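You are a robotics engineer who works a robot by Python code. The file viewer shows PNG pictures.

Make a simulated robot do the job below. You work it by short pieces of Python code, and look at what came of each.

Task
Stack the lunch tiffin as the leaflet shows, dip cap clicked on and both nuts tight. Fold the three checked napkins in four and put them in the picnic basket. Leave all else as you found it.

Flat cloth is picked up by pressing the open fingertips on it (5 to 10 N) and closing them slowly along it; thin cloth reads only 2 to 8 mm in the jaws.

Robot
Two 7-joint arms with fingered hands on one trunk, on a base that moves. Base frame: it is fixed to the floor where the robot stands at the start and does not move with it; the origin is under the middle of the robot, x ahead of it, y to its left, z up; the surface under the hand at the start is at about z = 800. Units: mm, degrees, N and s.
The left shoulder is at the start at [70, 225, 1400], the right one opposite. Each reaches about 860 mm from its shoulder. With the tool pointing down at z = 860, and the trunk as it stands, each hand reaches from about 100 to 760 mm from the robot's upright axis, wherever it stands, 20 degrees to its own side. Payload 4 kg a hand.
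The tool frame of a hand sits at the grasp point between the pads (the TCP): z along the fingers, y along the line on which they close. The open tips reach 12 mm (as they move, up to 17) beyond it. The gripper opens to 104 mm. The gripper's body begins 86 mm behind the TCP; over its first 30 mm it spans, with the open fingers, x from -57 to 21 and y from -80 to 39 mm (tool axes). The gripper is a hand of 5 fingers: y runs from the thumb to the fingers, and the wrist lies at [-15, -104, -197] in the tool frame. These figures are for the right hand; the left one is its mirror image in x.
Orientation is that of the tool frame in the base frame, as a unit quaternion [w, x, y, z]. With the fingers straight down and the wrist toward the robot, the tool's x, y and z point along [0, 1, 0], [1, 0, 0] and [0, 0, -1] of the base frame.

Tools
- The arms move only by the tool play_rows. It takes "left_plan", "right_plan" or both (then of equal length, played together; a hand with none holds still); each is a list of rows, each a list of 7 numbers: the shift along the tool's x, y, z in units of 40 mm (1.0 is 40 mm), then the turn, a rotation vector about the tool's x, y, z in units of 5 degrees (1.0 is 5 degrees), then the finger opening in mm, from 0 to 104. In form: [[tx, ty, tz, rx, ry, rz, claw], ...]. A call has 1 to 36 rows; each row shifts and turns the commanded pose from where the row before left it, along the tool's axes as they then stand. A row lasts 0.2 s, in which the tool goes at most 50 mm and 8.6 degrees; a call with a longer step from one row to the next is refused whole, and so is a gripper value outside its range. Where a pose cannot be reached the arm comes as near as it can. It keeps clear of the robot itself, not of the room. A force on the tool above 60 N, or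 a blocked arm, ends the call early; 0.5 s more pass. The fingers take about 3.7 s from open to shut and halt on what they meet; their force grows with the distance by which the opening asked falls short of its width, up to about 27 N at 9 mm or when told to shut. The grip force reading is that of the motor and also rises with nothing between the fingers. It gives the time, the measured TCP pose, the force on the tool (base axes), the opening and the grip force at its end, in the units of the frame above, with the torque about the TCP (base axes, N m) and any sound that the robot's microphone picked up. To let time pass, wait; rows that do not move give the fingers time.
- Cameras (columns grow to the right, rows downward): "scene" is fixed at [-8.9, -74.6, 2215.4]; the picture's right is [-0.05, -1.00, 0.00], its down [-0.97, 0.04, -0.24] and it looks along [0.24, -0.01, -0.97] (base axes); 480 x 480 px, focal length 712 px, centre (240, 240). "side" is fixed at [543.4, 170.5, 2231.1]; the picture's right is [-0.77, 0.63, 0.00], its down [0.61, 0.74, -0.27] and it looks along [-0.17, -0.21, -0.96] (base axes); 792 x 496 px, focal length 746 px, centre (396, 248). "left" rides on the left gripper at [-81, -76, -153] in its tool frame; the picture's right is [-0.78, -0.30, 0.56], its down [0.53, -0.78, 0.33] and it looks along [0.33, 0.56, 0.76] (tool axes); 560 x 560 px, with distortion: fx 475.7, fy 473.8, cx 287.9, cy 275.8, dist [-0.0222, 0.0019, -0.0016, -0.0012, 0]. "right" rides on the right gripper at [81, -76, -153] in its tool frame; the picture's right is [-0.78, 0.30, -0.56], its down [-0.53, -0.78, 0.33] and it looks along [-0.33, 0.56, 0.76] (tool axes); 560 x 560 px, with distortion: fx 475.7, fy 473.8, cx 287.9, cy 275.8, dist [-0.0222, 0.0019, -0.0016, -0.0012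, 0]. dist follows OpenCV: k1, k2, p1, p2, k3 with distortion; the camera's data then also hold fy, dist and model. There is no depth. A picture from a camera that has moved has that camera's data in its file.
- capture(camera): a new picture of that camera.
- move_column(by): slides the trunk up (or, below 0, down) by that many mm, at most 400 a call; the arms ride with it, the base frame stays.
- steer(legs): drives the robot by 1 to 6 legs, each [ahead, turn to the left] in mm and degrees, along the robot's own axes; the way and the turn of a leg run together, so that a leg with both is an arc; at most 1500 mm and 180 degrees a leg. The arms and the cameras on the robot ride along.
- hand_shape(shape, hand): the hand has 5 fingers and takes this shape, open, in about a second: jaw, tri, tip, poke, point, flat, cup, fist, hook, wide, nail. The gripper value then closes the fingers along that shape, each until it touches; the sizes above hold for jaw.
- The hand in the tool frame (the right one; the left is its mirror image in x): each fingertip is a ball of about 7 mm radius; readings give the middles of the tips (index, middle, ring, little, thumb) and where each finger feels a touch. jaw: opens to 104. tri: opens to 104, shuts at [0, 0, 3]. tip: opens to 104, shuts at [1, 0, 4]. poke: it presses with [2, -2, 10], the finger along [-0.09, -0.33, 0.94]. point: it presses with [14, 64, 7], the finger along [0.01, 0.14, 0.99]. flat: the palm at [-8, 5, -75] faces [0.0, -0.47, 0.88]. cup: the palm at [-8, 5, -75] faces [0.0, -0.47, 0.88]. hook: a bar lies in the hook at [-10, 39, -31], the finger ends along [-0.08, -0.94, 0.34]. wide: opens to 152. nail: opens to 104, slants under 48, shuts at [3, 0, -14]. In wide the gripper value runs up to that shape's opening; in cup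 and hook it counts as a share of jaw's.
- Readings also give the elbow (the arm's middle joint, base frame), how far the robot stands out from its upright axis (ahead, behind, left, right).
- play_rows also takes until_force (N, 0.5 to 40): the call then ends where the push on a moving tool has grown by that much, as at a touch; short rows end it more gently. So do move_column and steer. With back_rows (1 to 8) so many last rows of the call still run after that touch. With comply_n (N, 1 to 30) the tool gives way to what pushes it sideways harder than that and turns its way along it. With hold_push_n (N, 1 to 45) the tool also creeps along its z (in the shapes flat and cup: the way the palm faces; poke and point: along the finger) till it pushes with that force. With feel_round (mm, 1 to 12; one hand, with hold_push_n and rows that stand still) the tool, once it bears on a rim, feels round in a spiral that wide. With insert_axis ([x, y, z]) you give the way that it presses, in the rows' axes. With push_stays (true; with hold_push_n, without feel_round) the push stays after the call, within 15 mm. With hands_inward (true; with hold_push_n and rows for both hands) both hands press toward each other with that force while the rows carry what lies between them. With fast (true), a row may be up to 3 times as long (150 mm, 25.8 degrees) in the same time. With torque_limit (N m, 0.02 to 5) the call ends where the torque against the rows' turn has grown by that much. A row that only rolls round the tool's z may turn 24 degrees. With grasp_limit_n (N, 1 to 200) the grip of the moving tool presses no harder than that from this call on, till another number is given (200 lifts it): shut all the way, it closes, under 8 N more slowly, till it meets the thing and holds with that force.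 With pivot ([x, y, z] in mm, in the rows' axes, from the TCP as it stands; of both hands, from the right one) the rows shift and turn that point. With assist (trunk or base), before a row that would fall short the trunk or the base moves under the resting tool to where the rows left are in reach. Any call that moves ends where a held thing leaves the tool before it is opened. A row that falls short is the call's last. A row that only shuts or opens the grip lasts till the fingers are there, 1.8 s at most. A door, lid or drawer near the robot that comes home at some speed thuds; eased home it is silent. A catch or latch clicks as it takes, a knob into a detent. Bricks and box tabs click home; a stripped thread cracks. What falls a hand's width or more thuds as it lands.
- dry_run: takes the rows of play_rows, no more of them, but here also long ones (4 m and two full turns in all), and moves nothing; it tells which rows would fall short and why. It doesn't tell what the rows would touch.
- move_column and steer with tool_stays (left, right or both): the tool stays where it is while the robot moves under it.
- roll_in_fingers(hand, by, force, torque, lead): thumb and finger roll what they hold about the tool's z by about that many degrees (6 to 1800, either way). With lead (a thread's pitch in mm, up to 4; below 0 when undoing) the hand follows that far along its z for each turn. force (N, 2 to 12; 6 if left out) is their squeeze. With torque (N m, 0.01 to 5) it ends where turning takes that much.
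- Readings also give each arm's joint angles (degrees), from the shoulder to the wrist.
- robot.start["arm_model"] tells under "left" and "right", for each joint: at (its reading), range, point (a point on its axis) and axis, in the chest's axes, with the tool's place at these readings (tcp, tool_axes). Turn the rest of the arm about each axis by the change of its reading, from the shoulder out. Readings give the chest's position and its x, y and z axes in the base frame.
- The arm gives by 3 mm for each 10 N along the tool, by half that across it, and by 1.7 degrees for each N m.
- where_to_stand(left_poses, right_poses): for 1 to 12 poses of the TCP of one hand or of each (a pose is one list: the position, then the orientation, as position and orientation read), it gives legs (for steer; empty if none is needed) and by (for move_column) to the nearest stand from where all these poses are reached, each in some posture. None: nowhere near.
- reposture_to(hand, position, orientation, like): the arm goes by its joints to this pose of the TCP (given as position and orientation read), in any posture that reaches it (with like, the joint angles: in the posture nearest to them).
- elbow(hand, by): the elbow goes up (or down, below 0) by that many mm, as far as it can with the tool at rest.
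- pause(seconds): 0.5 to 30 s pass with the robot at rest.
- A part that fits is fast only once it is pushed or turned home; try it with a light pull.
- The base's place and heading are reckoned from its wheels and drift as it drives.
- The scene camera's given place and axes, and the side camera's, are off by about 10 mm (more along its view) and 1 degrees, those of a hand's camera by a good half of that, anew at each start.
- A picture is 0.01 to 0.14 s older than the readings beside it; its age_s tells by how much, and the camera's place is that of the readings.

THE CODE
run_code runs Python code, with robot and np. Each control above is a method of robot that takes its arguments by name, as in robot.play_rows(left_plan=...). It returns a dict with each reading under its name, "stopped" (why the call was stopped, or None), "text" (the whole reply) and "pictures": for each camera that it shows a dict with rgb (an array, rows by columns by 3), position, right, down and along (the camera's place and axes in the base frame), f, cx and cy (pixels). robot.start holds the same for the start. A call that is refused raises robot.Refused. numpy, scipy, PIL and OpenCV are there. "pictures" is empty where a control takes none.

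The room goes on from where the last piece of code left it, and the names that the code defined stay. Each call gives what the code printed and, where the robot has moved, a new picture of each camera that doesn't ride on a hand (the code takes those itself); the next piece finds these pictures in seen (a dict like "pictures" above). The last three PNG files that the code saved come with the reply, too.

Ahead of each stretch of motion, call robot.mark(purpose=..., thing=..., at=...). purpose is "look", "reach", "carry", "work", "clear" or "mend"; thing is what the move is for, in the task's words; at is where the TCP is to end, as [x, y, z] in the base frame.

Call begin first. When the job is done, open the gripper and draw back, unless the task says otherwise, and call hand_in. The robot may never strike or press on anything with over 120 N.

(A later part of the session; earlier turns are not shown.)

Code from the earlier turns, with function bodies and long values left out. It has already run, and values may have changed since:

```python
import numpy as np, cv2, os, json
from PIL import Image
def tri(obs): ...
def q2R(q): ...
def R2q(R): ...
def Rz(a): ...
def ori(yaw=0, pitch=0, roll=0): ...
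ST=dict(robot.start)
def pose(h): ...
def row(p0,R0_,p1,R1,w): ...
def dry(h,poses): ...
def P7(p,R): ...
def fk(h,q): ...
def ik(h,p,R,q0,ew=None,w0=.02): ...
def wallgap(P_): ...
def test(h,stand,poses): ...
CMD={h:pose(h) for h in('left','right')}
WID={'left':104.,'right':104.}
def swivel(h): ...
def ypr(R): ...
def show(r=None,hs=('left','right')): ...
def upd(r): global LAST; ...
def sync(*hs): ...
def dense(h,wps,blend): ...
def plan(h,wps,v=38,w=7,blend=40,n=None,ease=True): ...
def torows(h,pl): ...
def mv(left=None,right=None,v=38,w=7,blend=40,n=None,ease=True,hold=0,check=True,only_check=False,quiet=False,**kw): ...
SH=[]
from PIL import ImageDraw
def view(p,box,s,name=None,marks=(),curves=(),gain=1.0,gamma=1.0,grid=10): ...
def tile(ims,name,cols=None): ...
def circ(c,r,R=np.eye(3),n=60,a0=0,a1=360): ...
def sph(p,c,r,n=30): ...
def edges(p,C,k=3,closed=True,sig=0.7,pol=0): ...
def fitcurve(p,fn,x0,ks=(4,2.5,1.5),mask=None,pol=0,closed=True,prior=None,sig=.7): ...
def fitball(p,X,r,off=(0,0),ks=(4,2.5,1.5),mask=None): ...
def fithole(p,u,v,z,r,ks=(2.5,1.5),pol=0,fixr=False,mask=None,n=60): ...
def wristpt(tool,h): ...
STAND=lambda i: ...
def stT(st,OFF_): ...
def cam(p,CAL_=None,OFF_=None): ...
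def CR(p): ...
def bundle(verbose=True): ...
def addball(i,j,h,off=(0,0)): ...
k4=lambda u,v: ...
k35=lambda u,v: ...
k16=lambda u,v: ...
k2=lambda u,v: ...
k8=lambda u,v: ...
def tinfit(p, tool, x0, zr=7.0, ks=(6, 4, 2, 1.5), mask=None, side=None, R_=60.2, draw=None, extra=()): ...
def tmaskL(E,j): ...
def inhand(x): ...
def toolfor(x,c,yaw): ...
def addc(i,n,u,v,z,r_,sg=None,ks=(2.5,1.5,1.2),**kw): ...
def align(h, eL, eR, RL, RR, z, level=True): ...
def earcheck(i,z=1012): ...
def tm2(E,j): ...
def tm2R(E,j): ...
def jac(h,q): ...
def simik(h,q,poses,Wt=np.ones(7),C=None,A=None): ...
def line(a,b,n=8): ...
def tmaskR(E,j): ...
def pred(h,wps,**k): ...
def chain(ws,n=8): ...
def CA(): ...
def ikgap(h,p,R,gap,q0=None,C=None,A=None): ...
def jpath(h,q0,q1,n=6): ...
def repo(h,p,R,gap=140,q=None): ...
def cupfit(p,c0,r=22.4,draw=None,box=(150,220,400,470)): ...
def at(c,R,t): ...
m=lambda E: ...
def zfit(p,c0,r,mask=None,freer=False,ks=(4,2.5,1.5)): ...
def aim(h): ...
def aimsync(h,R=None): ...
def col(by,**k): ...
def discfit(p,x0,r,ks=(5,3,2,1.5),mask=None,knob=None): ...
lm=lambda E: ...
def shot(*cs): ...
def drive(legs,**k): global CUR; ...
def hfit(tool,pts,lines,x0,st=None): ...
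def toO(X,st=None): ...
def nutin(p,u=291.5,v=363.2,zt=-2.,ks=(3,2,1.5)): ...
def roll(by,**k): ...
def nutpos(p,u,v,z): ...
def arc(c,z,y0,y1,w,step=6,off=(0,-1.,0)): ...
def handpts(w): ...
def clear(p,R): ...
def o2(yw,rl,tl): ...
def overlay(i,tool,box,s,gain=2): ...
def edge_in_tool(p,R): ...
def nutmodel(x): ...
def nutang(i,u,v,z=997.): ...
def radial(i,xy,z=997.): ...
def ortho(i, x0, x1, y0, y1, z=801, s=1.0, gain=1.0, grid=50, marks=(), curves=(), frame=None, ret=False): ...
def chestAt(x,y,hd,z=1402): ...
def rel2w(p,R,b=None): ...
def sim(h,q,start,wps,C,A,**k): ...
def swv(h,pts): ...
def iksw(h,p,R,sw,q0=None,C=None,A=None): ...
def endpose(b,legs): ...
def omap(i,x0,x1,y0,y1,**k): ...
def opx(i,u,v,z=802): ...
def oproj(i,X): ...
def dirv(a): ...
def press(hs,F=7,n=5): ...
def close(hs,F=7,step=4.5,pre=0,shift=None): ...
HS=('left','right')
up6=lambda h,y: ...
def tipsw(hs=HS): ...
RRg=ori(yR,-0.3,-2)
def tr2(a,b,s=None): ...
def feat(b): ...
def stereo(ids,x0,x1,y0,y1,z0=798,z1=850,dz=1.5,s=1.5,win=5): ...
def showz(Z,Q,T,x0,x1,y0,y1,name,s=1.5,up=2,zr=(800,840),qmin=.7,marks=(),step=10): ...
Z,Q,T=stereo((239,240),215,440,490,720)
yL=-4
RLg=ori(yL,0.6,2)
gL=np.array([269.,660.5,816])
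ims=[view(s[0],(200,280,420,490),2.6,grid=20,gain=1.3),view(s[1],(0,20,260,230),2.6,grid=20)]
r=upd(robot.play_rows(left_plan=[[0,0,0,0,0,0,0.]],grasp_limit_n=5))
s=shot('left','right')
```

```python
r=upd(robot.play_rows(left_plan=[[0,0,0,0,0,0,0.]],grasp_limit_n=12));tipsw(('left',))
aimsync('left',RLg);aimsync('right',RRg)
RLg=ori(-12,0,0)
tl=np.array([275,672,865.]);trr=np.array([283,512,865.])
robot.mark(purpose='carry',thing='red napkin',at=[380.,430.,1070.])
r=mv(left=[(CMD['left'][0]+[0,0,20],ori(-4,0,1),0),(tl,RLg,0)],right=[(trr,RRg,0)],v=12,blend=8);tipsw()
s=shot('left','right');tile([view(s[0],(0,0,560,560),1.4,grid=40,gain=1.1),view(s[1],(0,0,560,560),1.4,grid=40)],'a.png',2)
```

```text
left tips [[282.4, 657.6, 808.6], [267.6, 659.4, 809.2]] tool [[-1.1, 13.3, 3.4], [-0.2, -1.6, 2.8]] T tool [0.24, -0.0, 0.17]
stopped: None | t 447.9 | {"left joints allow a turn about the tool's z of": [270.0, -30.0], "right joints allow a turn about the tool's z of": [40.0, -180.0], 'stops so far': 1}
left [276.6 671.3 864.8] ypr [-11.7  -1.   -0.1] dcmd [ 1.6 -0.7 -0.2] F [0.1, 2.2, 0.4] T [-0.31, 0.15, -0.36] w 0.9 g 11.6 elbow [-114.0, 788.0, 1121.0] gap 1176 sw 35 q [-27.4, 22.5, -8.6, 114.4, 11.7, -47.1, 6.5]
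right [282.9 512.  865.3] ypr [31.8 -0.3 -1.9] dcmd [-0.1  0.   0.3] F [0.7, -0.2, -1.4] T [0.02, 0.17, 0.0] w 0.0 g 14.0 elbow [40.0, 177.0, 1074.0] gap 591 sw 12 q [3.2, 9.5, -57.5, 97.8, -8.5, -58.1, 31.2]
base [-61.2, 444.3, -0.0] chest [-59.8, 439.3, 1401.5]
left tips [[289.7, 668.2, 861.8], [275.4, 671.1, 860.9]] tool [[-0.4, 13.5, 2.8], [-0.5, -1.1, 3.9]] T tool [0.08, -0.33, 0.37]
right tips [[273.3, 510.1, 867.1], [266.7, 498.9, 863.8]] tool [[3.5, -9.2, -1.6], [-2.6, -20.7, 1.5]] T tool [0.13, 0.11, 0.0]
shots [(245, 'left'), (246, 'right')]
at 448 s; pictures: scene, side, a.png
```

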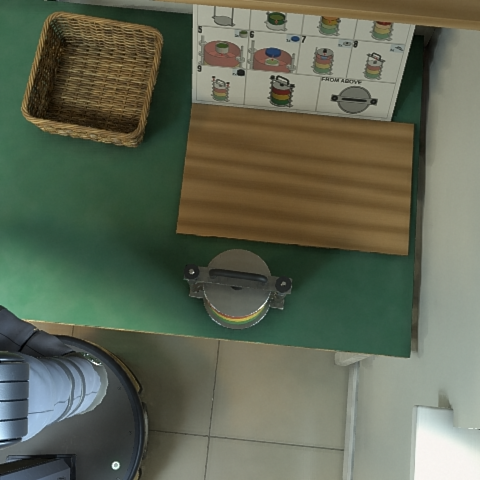

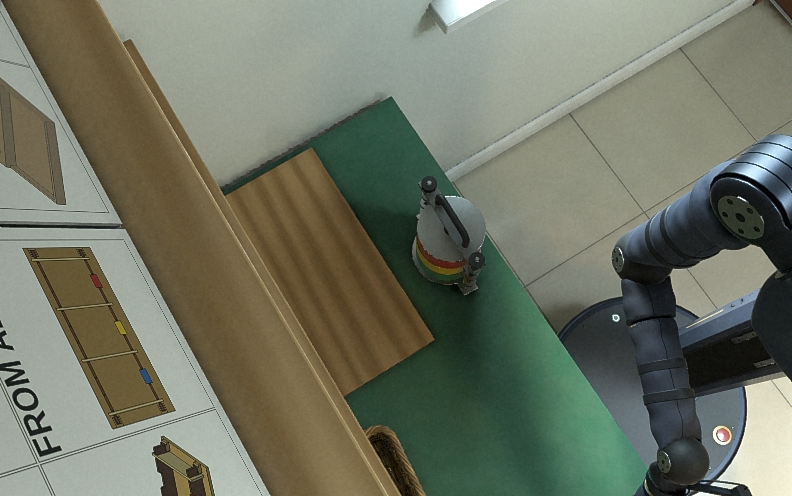

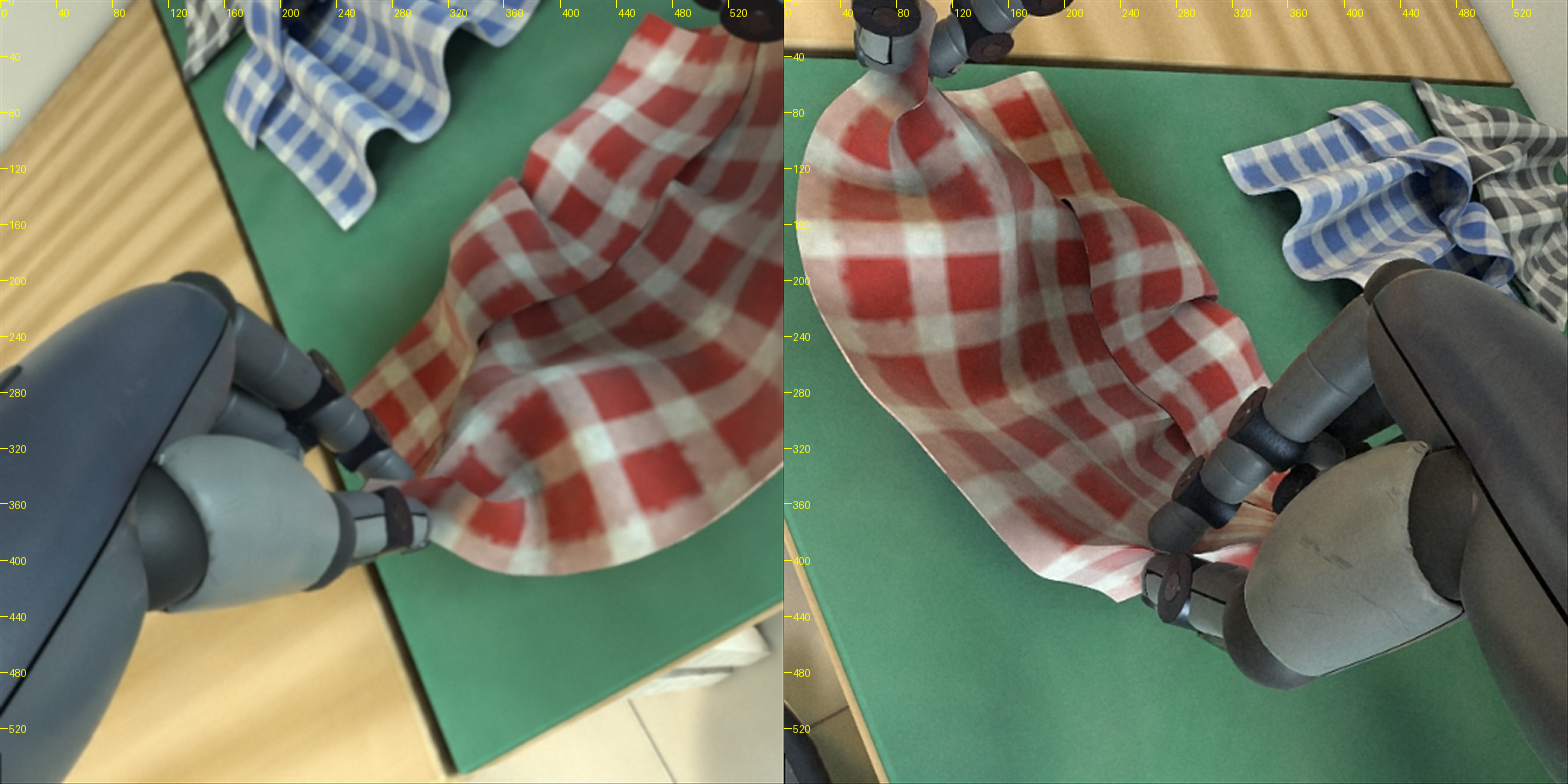

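```python
def pin(h):
    T=np.array(ST[h+'_fingertips']);return (T[0]+T[4])/2
PIN={h:pin(h) for h in HS};print(PIN)
def two(c,sep,a,yl,yr,w=0,pl=0,pr=0,dl=(0,0,0),dr=(0,0,0)):
    c=np.array(c,float);n=dirv(a+90);RL_,RR_=ori(a+yl,pl),ori(a+yr,pr)
    return (at(c+n*sep/2+dl,RL_,PIN['left']),RL_,w),(at(c-n*sep/2+dr,RR_,PIN['right']),RR_,w)
def mv2(ws,**k): return mv(left=[w[0] for w in ws],right=[w[1] for w in ws],**k)
def pred2(ws,**k):
    C,A=CA()
    for j,h in enumerate(HS): sim(h,ST[h+'_joint angles'],CMD[h],[w[j] for w in ws],C,A,**k)
for h,R_ in (('left',RLg),('right',RRg)): aimsync(h,R_)
ws=[two((330,580,960),178,-4,-9,32),two((350,500,1055),183,-6,-9,32),two((350,325,1062),186,-7,-9,32)]
pred2(ws,v=26)
robot.mark(purpose='carry',thing='red napkin',at=list(map(float,ws[-1][1][0])))
r=mv2(ws,v=26,blend=60,hold=3);tipsw()
s=shot('scene','side','left','right');tile([view(s[2],(0,0,560,560),1.4,grid=40,gain=1.1),view(s[3],(0,0,560,560),1.4,grid=40)],'a.png',2)
```

```text
{'left': array([-0.5,  6.2,  3.3]), 'right': array([  0.4, -14.9,  -0.1])}
left margin [ 39.  21. 105.  11. 147.  19. 150.] end q [ 10.  -2. -42. 121. -11. -96.  22.] elbow [  82.  640. 1080.]
right margin [ 67.  31.  90.  11. 130.  26. 141.] end q [  1.  42. -16. 133.  34. -77.  15.] elbow [  36.   -1. 1152.]
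stopped: None | t 455.6 | {'left_mean force': [1.36, -0.42, 0.97], 'right_mean force': [0.07, 0.75, -1.55], "left joints allow a turn about the tool's z of": [240.0, -40.0], "right joints allow a turn about the tool's z of": [90.0, -220.0], 'stops so far': 1}
left [ 359.9  418.9 1062.2] ypr [-15.6  -0.9   0. ] dcmd [ 4.4 -0.5 -3.1] F [1.4, -0.5, 1.2] T [-0.02, 0.2, -0.2] w 0.9 g 12.2 elbow [142.0, 696.0, 1100.0] gap 1118 sw 24 q [21.5, 8.2, -51.4, 119.7, 0.2, -97.7, 38.5]
right [ 352.4  238.3 1062.6] ypr [25.1 -0.4  0.1] dcmd [-0.  -0.3  0.6] F [0.2, 1.0, -1.7] T [0.02, -0.06, -0.12] w 0.0 g 14.4 elbow [41.0, -11.0, 1162.0] gap 405 sw 50 q [2.7, 44.2, -18.5, 133.0, 35.0, -76.0, 17.7]
base [-61.2, 444.3, -0.0] chest [-59.6, 439.3, 1401.8]
left tips [[372.8, 414.9, 1059.2], [358.6, 418.7, 1058.3]] tool [[-0.4, 13.5, 2.8], [-0.5, -1.1, 3.9]] T tool [0.19, -0.07, 0.2]
right tips [[342.6, 237.6, 1064.3], [334.7, 227.2, 1061.2]] tool [[3.5, -9.2, -1.6], [-2.6, -20.7, 1.5]] T tool [-0.06, -0.01, 0.12]
shots [(247, 'scene'), (248, 'side'), (249, 'left'), (250, 'right')]
at 456 s; pictures: scene, side, a.png
```

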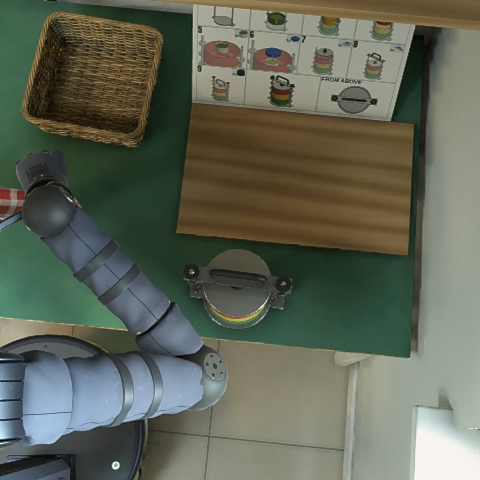

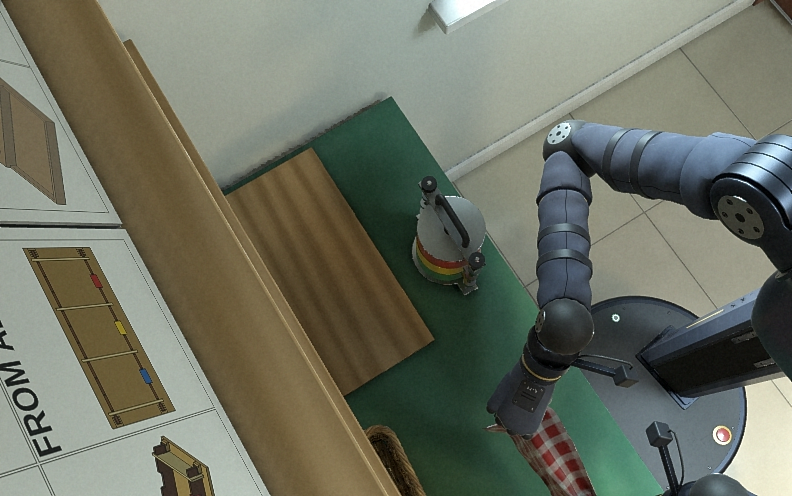

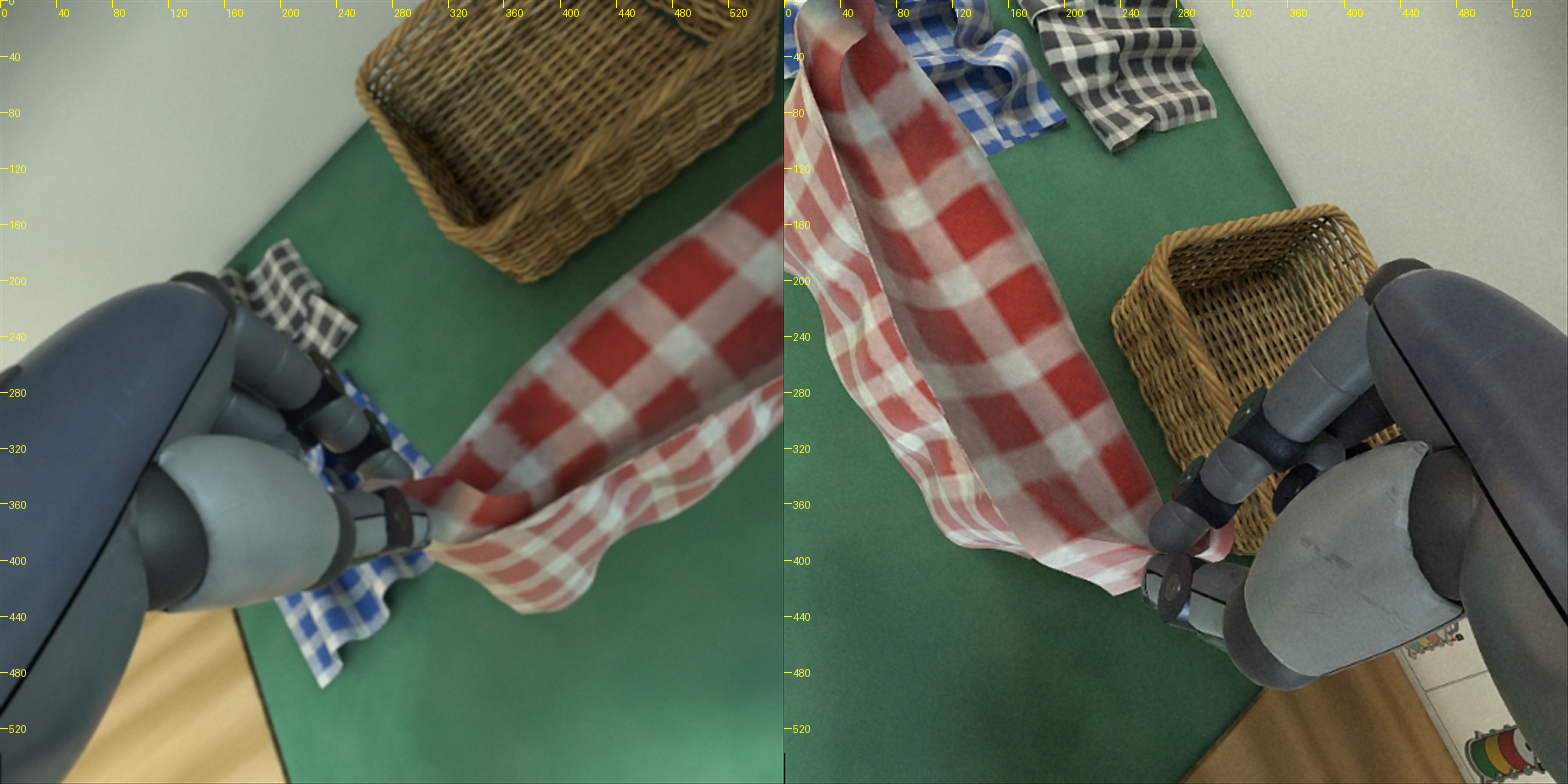

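```python
s=shot('left','right')
print(SH[-2]['position'],SH[-1]['position'])
view(s[0],(260,80,560,460),2.6,'a.png',grid=20,gain=1.2);view(s[1],(0,0,320,440),2.4,'b.png',grid=20,gain=1.2)
view(SH[248],(470,380,640,496),6,'c.png',grid=20,gain=1.4)
```

```text
shots [(251, 'left'), (252, 'right')]
[ 266.6  361.4 1216.3] [ 248.8  279.7 1215.5]
at 459 s; pictures: a.png, b.png, c.png
```

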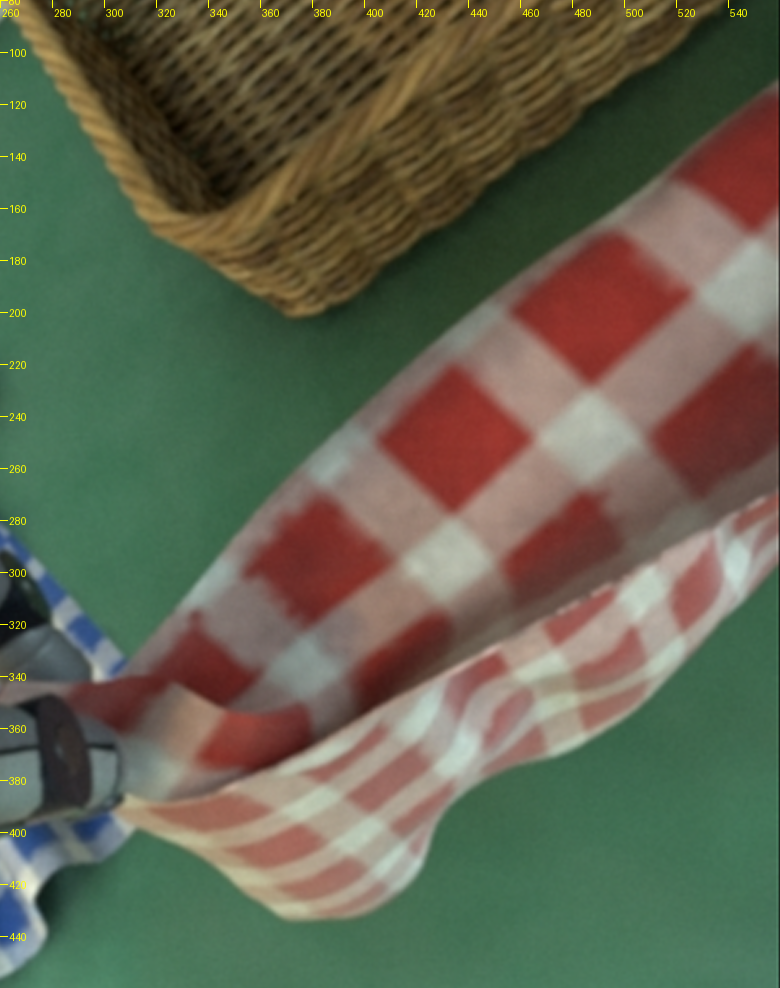

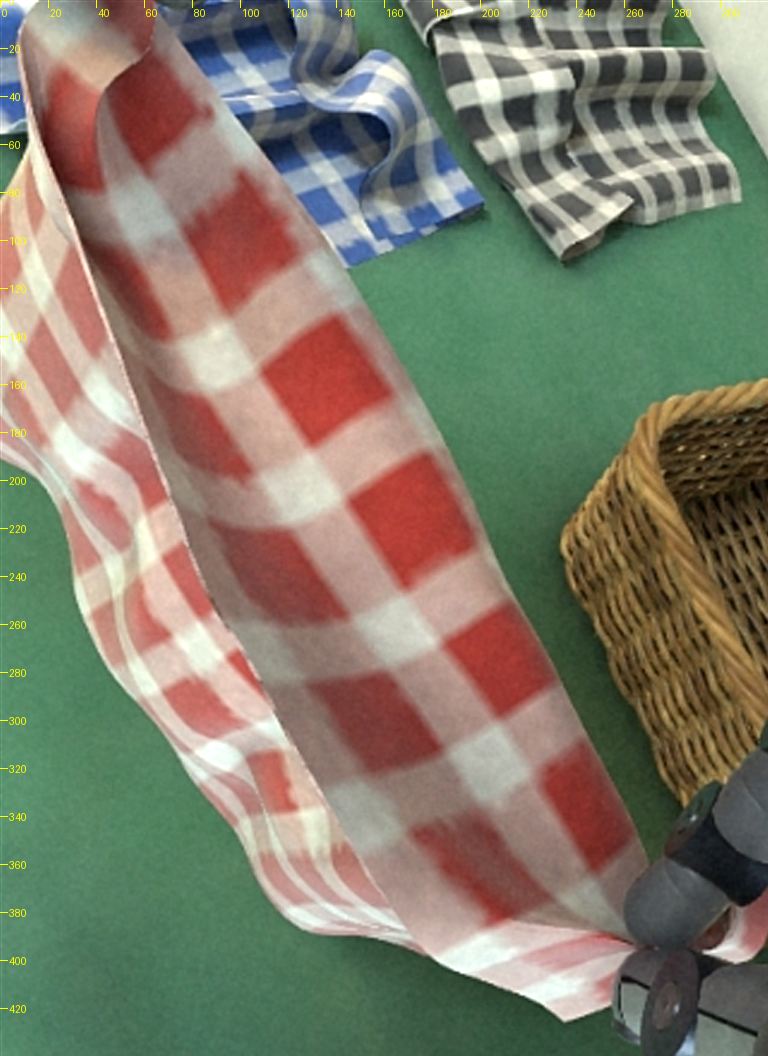

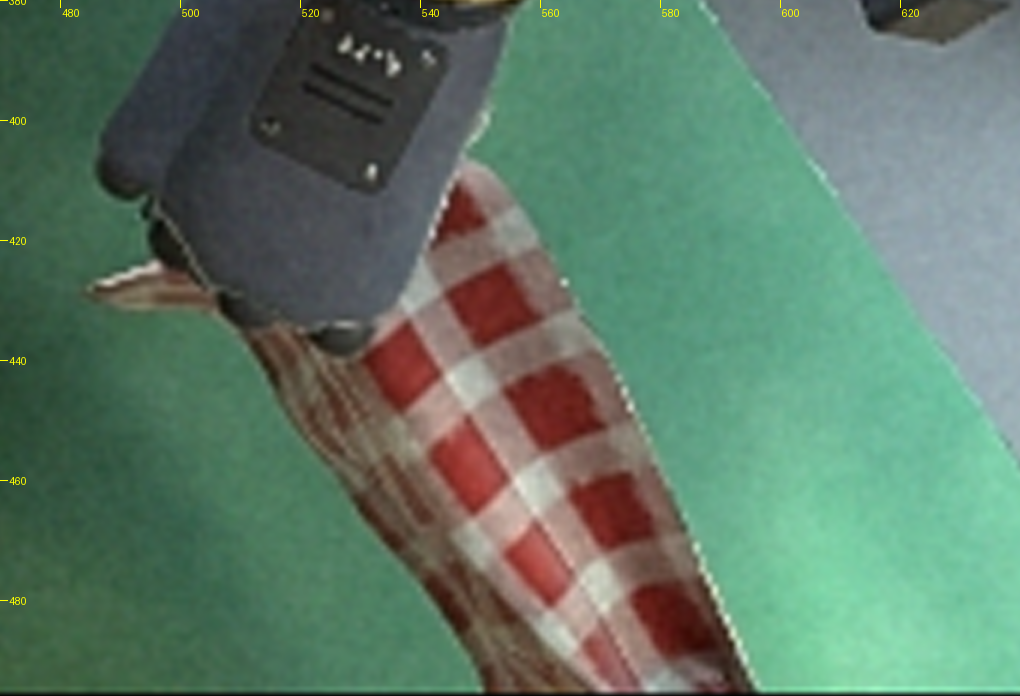

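```python
Lp=[(378,337),(432,295),(486,247),(548,190)];Rp=[(60,88),(90,149),(128,204),(165,262),(205,318)]
P=[]
for a,b in zip(Lp,Rp): X,res=tr2(a,b);print(X,res);P.append(X)
print(np.linalg.norm(np.diff(P,axis=0),axis=1))
print('pinches',[(pose(h)[0]+pose(h)[1]@PIN[h]).round(1) for h in HS])
# silhouette of the hanging part
print(tr2((440,378),(24,212)),tr2((475,370),(31,250)))
for z in (815,835,860): print(z,opx(251,372,433,z),opx(251,420,415,z),opx(252,122,386,z),opx(248,485,428.5,z))
```

```text
[353.5, 386.0, 1035.8] [0.3, 0.3]
[350.1, 357.7, 1034.0] [0.2, 0.2]
[347.9, 329.2, 1036.3] [0.3, 0.3]
[343.8, 299.7, 1041.5] [0.1, 0.1]
[28.6 28.7 30.2]
pinches [array([ 365.7,  416.8, 1058.8]), array([ 338.7,  232.4, 1062.7])]
([370.6, 396.4, 876.5], [1.8, 1.8]) ([364.8, 375.6, 856.4], [0.8, 0.8])
815 [397.5 479.6 815. ] [380.8 436.5 815. ] [372.2 253.9 815. ] [373.1 226.7 815. ]
835 [390.9 473.7 835. ] [375.  432.7 835. ] [365.9 255.2 835. ] [375.3 226.  835. ]
860 [382.8 466.2 860. ] [367.9 427.9 860. ] [357.9 256.9 860. ] [378.2 225.2 860. ]
at 459 s; pictures: none, as the robot has not moved
```

```python
for h,R_ in (('left',CMD['left'][1]),('right',CMD['right'][1])): aimsync(h,R_)
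a=-7;d=dirv(a)
c0=np.array([312,329.,0])
ws=[two(c0+[0,0,1034],194,a,-9,32),two(c0+d*34+[0,0,1002],195,a,-9,32),two(c0+d*130+[0,0,908],195,a,-9,32)]
pred2(ws,v=14)
robot.mark(purpose='work',thing='red napkin',at=list(map(float,ws[-1][1][0])))
r=mv2(ws,v=14,blend=12,hold=2);tipsw()
s=shot('scene','side','left','right');tile([view(s[2],(0,0,560,560),1.4,grid=40,gain=1.1),view(s[3],(0,0,560,560),1.4,grid=40)],'a.png',2)
tile([omap(x,260,520,160,500,s=1.5,z=802,grid=20) for x in s],'b.png',2)
```

```text
left margin [ 81.  30.  92.  21. 160.  18. 131.] end q [ 23.   7. -52.  86.   0. -64.  39.] elbow [ 149.  692. 1103.]
right margin [ 59.  57. 120.   9. 130.  40. 154.] end q [  9.  34. -27.  96.  33. -52.   2.] elbow [  72.   37. 1130.]
stopped: None | t 466.6 | {'left_mean force': [-0.08, 1.35, 0.72], 'right_mean force': [-0.1, 1.26, -0.08], "left joints allow a turn about the tool's z of": [120.0, -30.0], "right joints allow a turn about the tool's z of": [100.0, -180.0], 'stops so far': 1}
left [445.3 412.5 909.5] ypr [-15.7  -0.9   0. ] dcmd [-1.8  0.4 -1.9] F [-0.2, 1.3, 0.9] T [-0.19, 0.07, -0.3] w 0.9 g 12.3 elbow [148.0, 690.0, 1102.0] gap 1113 sw 28 q [22.7, 7.1, -52.0, 85.7, 0.4, -65.2, 38.9]
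right [443.8 222.  908.6] ypr [25.  -0.2  0.1] dcmd [ 0.9 -0.3  0.6] F [-0.2, 1.3, 0.0] T [-0.04, 0.13, -0.14] w 0.0 g 14.4 elbow [74.0, 37.0, 1130.0] gap 457 sw 48 q [9.5, 34.2, -27.8, 96.4, 33.2, -52.0, 2.0]
base [-61.2, 444.3, -0.0] chest [-59.8, 439.1, 1401.2]
left tips [[458.1, 408.5, 906.5], [444.0, 412.3, 905.6]] tool [[-0.4, 13.5, 2.8], [-0.5, -1.1, 3.9]] T tool [0.02, -0.2, 0.3]
right tips [[434.0, 221.3, 910.2], [426.6, 212.3, 906.5]] tool [[3.5, -9.2, -1.6], [-1.5, -19.7, 2.2]] T tool [0.14, 0.02, 0.14]
shots [(253, 'scene'), (254, 'side'), (255, 'left'), (256, 'right')]
at 467 s; pictures: scene, side, a.png, b.png
```

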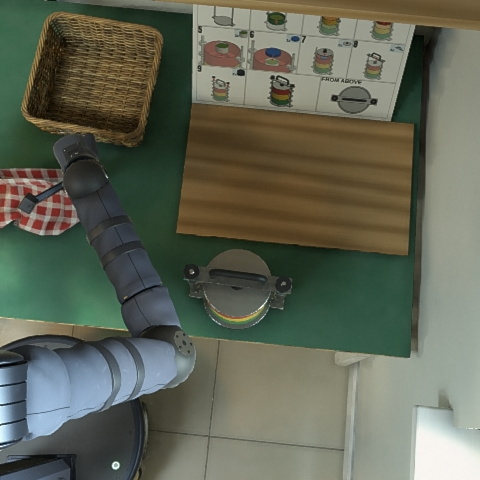

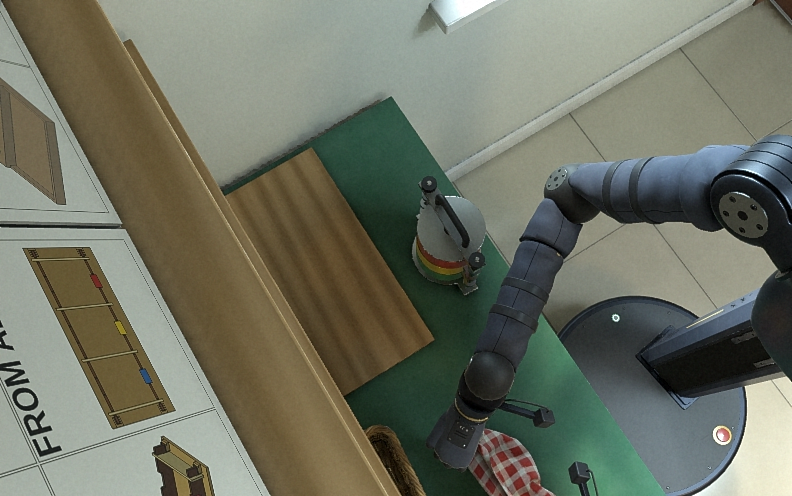

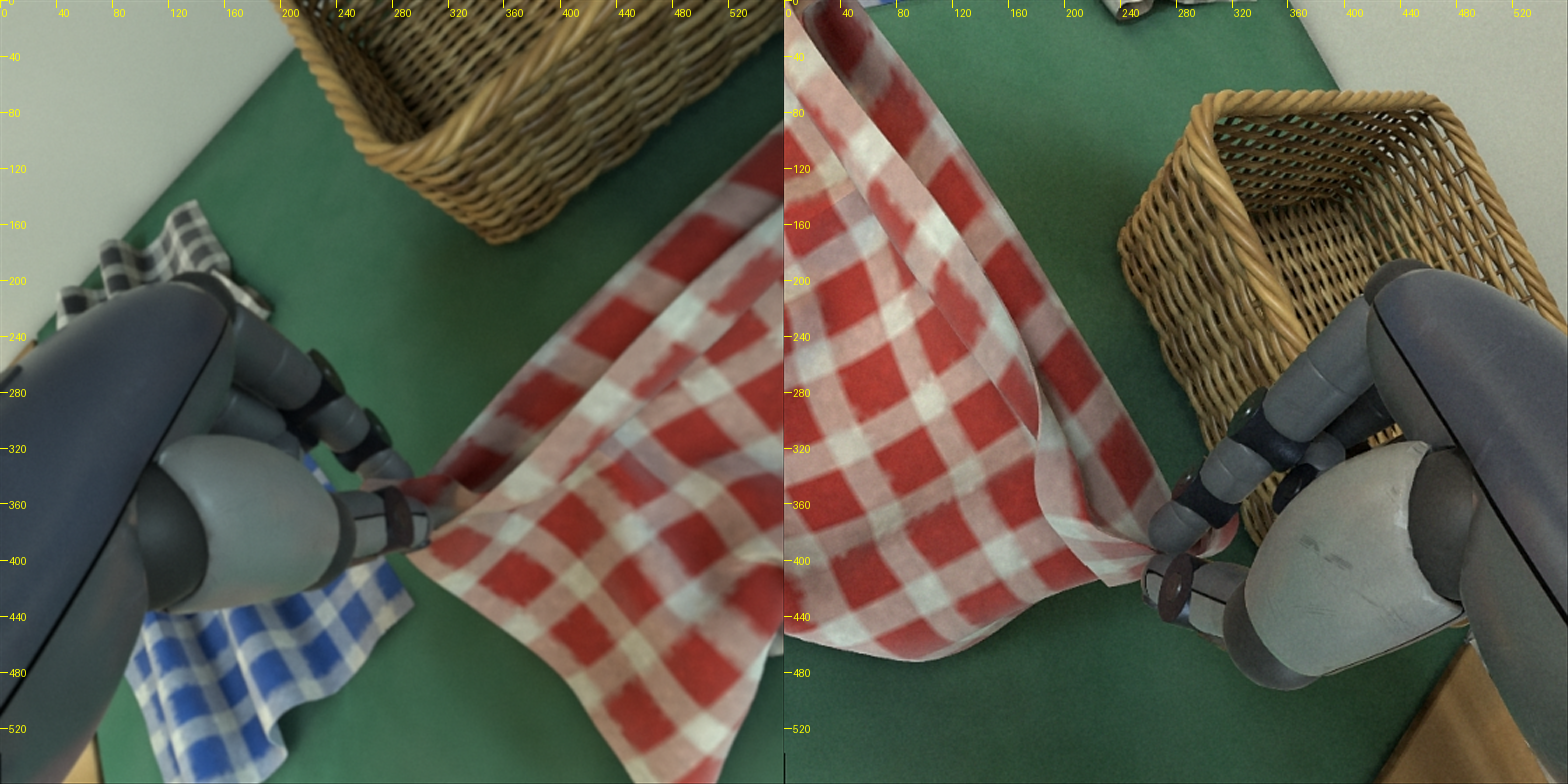

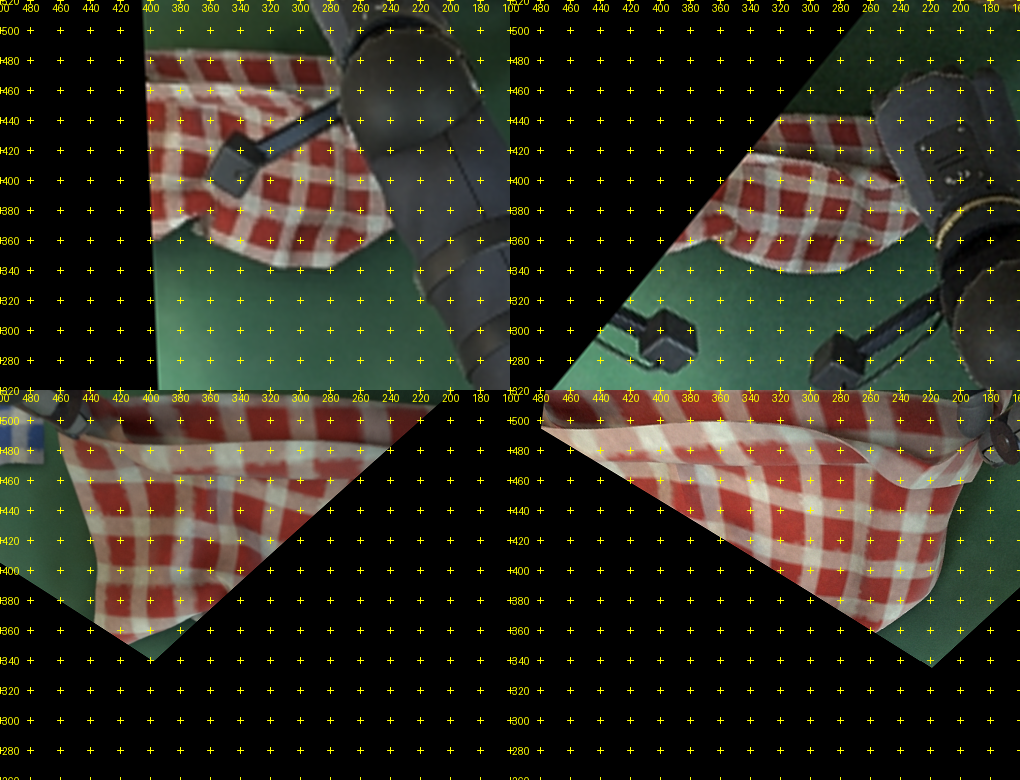

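```python
s=shot('scene','side','left','right')
tile([view(s[0],(0,160,100,245),8,grid=10,gain=1.2),view(s[1],(460,415,570,496),7,grid=10,gain=1.3)],'a.png')
tile([view(s[2],(280,300,560,560),2.8,grid=20,gain=1.3),view(s[3],(0,220,280,480),2.8,grid=20,gain=1.2)],'b.png')
```

```text
shots [(257, 'scene'), (258, 'side'), (259, 'left'), (260, 'right')]
at 470 s; pictures: a.png, b.png
```

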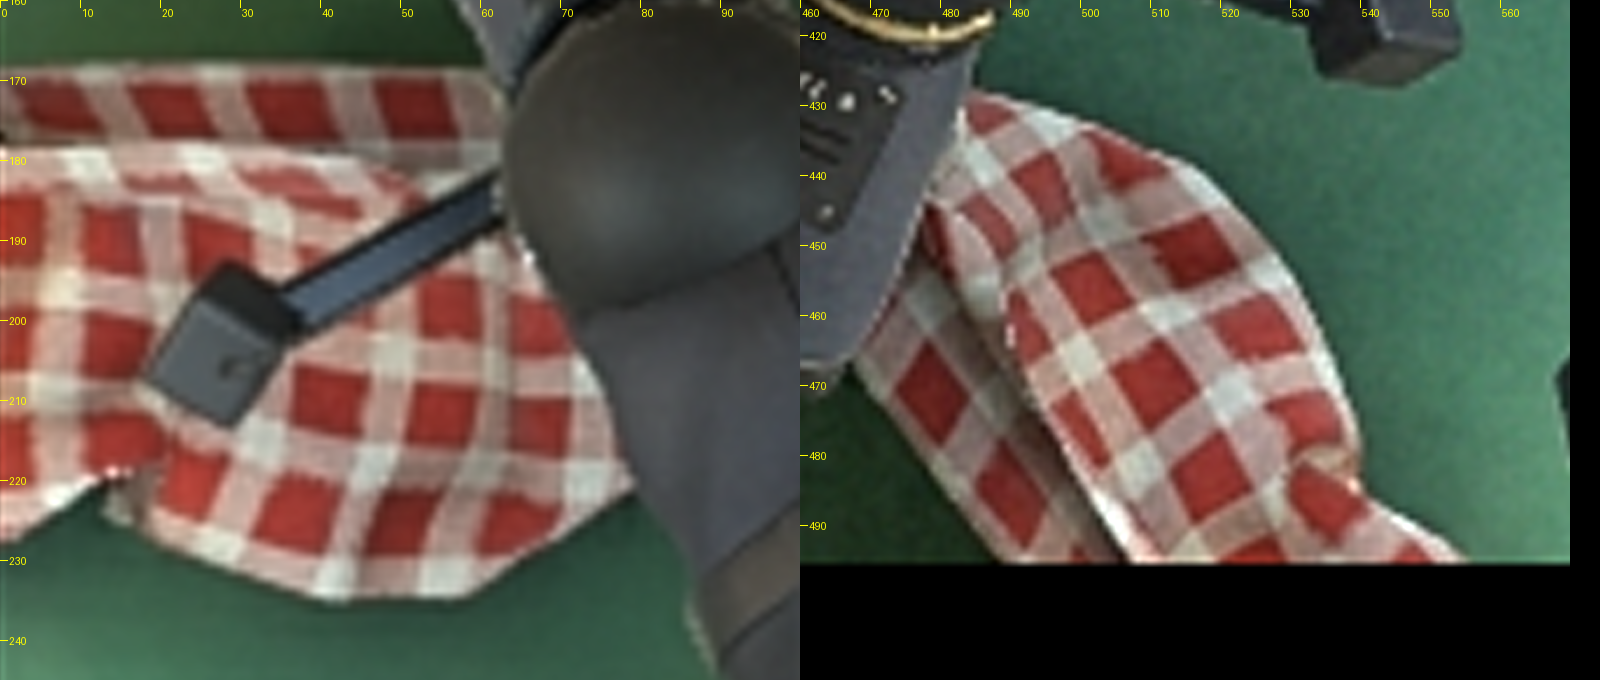

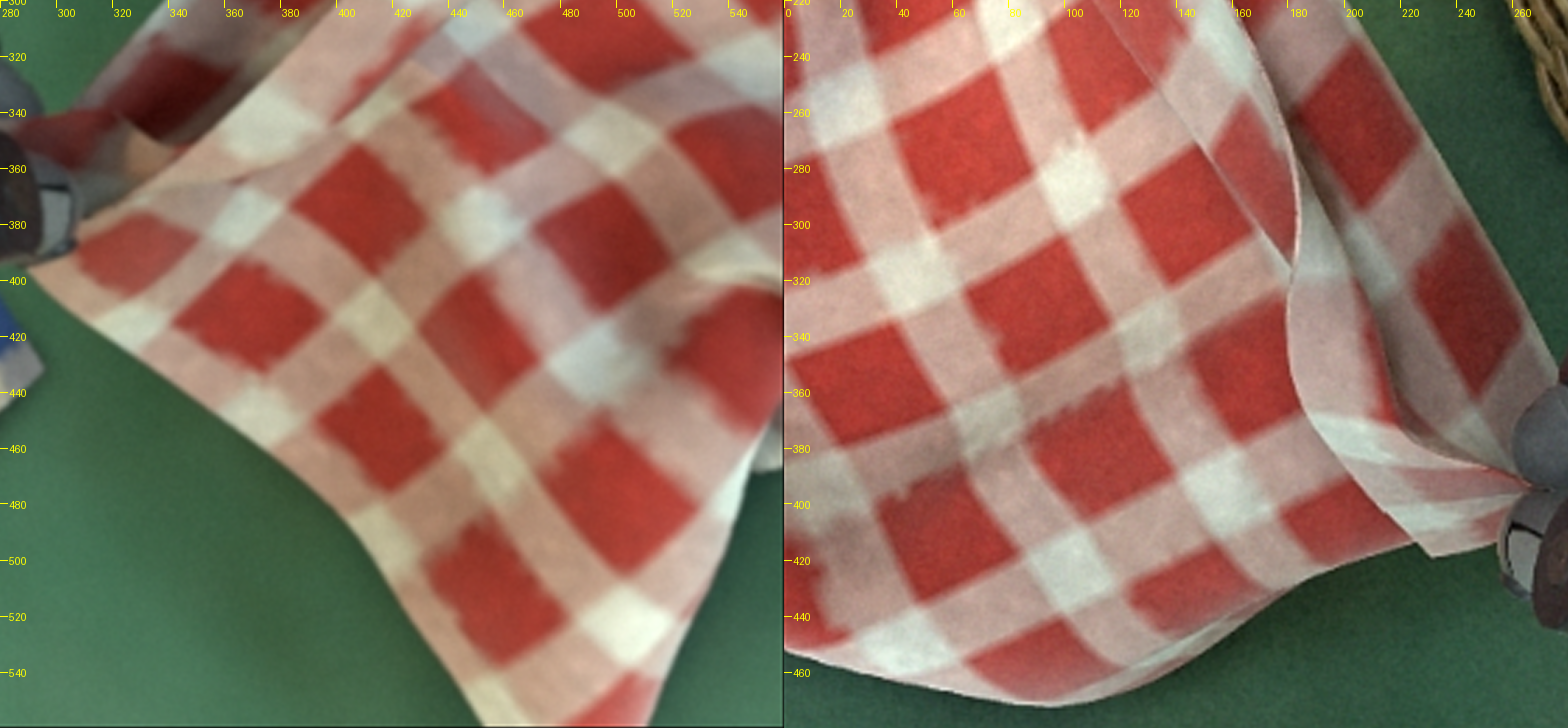

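```python
def two(c,sep,a,yl,yr,w=0,pl=0,pr=0,dl=(0,0,0),dr=(0,0,0),ro=0):
    c=np.array(c,float);n=dirv(a+90);RL_,RR_=ori(a+yl,pl,ro),ori(a+yr,pr,-ro)
    return (at(c+n*sep/2+dl,RL_,PIN['left']),RL_,w),(at(c-n*sep/2+dr,RR_,PIN['right']),RR_,w)
def camgap(w):
    cl=w[0][0]+w[0][1]@[-81,-76,-153];cr=w[1][0]+w[1][1]@[81,-76,-153];return round(float(np.linalg.norm(cl-cr)))
for h in HS: aimsync(h,CMD[h][1])
ws=[two(c0+d*60+[0,0,990],195,a,-6,12,ro=8),two(c0+d*22+[0,0,1062],196,a,-3,-12,ro=13)]
pred2(ws,v=18);print([camgap(w) for w in ws])
```

```text
left margin [ 80.  31.  95.  17. 160.  24. 126.] end q [ 14.  13. -46. 127.   4. -91.  46.] elbow [ 103.  722. 1089.]
right margin [ 56.  49. 120.   4. 132.  28. 123.] end q [-10.  26.  -9. 140.   8. -87.  49.] elbow [ -23.   70. 1106.]
[103, 107]
at 473 s; pictures: scene, side
```

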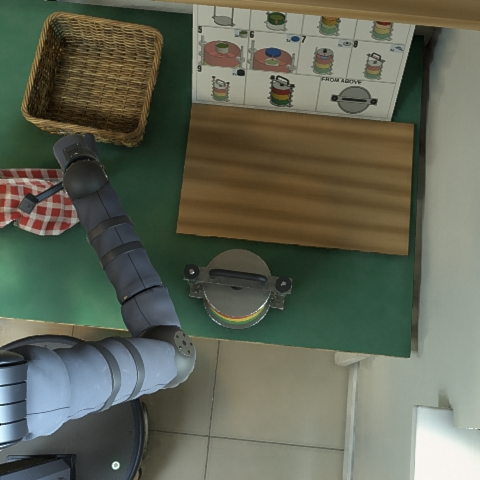

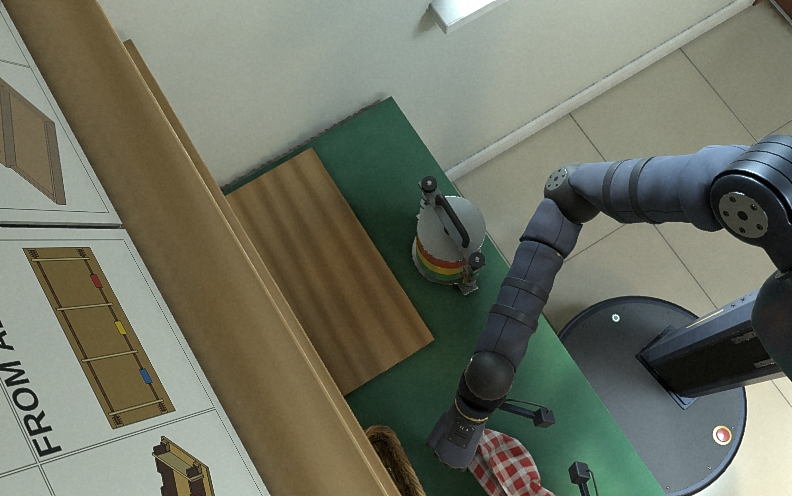

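```python
ws=[two(c0+d*62+[0,0,990],195,a,-6,12,ro=6),two(c0+d*24+[0,0,1062],196,a,-3,-12,ro=10)]
robot.mark(purpose='mend',thing='red napkin',at=list(map(float,ws[-1][1][0])))
r=mv2(ws,v=18,hold=3);tipsw()
s=shot('scene','side','left','right');tile([view(s[2],(0,0,560,560),1.4,grid=40,gain=1.1),view(s[3],(0,0,560,560),1.4,grid=40)],'a.png',2)
view(s[1],(470,370,640,496),6,'c.png',grid=20,gain=1.4)
```

```text
stopped: None | t 476.7 | {'left_mean force': [0.57, -1.48, 1.1], 'right_mean force': [0.92, 0.28, -1.84], "left joints allow a turn about the tool's z of": [250.0, -30.0], "right joints allow a turn about the tool's z of": [50.0, -260.0], 'stops so far': 1}
left [ 344.1  424.3 1066.2] ypr [-9.7 -1.1  9.6] dcmd [ 2.3 -1.1  1. ] F [0.7, -1.7, 1.1] T [0.39, 0.15, -0.09] w 0.9 g 11.9 elbow [129.0, 723.0, 1099.0] gap 1143 sw 25 q [19.2, 12.9, -50.2, 125.0, 4.5, -94.7, 49.2]
right [ 338.   224.  1061.7] ypr [-18.9   0.1 -10. ] dcmd [ 0.1  0.5 -0.2] F [1.0, 0.7, -1.7] T [0.11, 0.06, -0.17] w 0.0 g 14.1 elbow [-13.0, 76.0, 1102.0] gap 484 sw 28 q [-8.2, 25.4, -11.5, 139.7, 4.9, -90.5, 47.5]
base [-61.2, 444.3, -0.0] chest [-59.7, 439.3, 1401.3]
left tips [[357.2, 421.1, 1063.3], [342.8, 423.4, 1062.5]] tool [[-0.4, 13.5, 2.8], [-0.5, -1.1, 3.9]] T tool [0.23, 0.36, 0.05]
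right tips [[330.3, 230.0, 1063.9], [319.0, 229.4, 1059.3]] tool [[3.5, -9.2, -1.6], [-1.5, -19.7, 2.2]] T tool [0.06, 0.08, 0.18]
shots [(261, 'scene'), (262, 'side'), (263, 'left'), (264, 'right')]
at 477 s; pictures: scene, side, a.png, c.png
```

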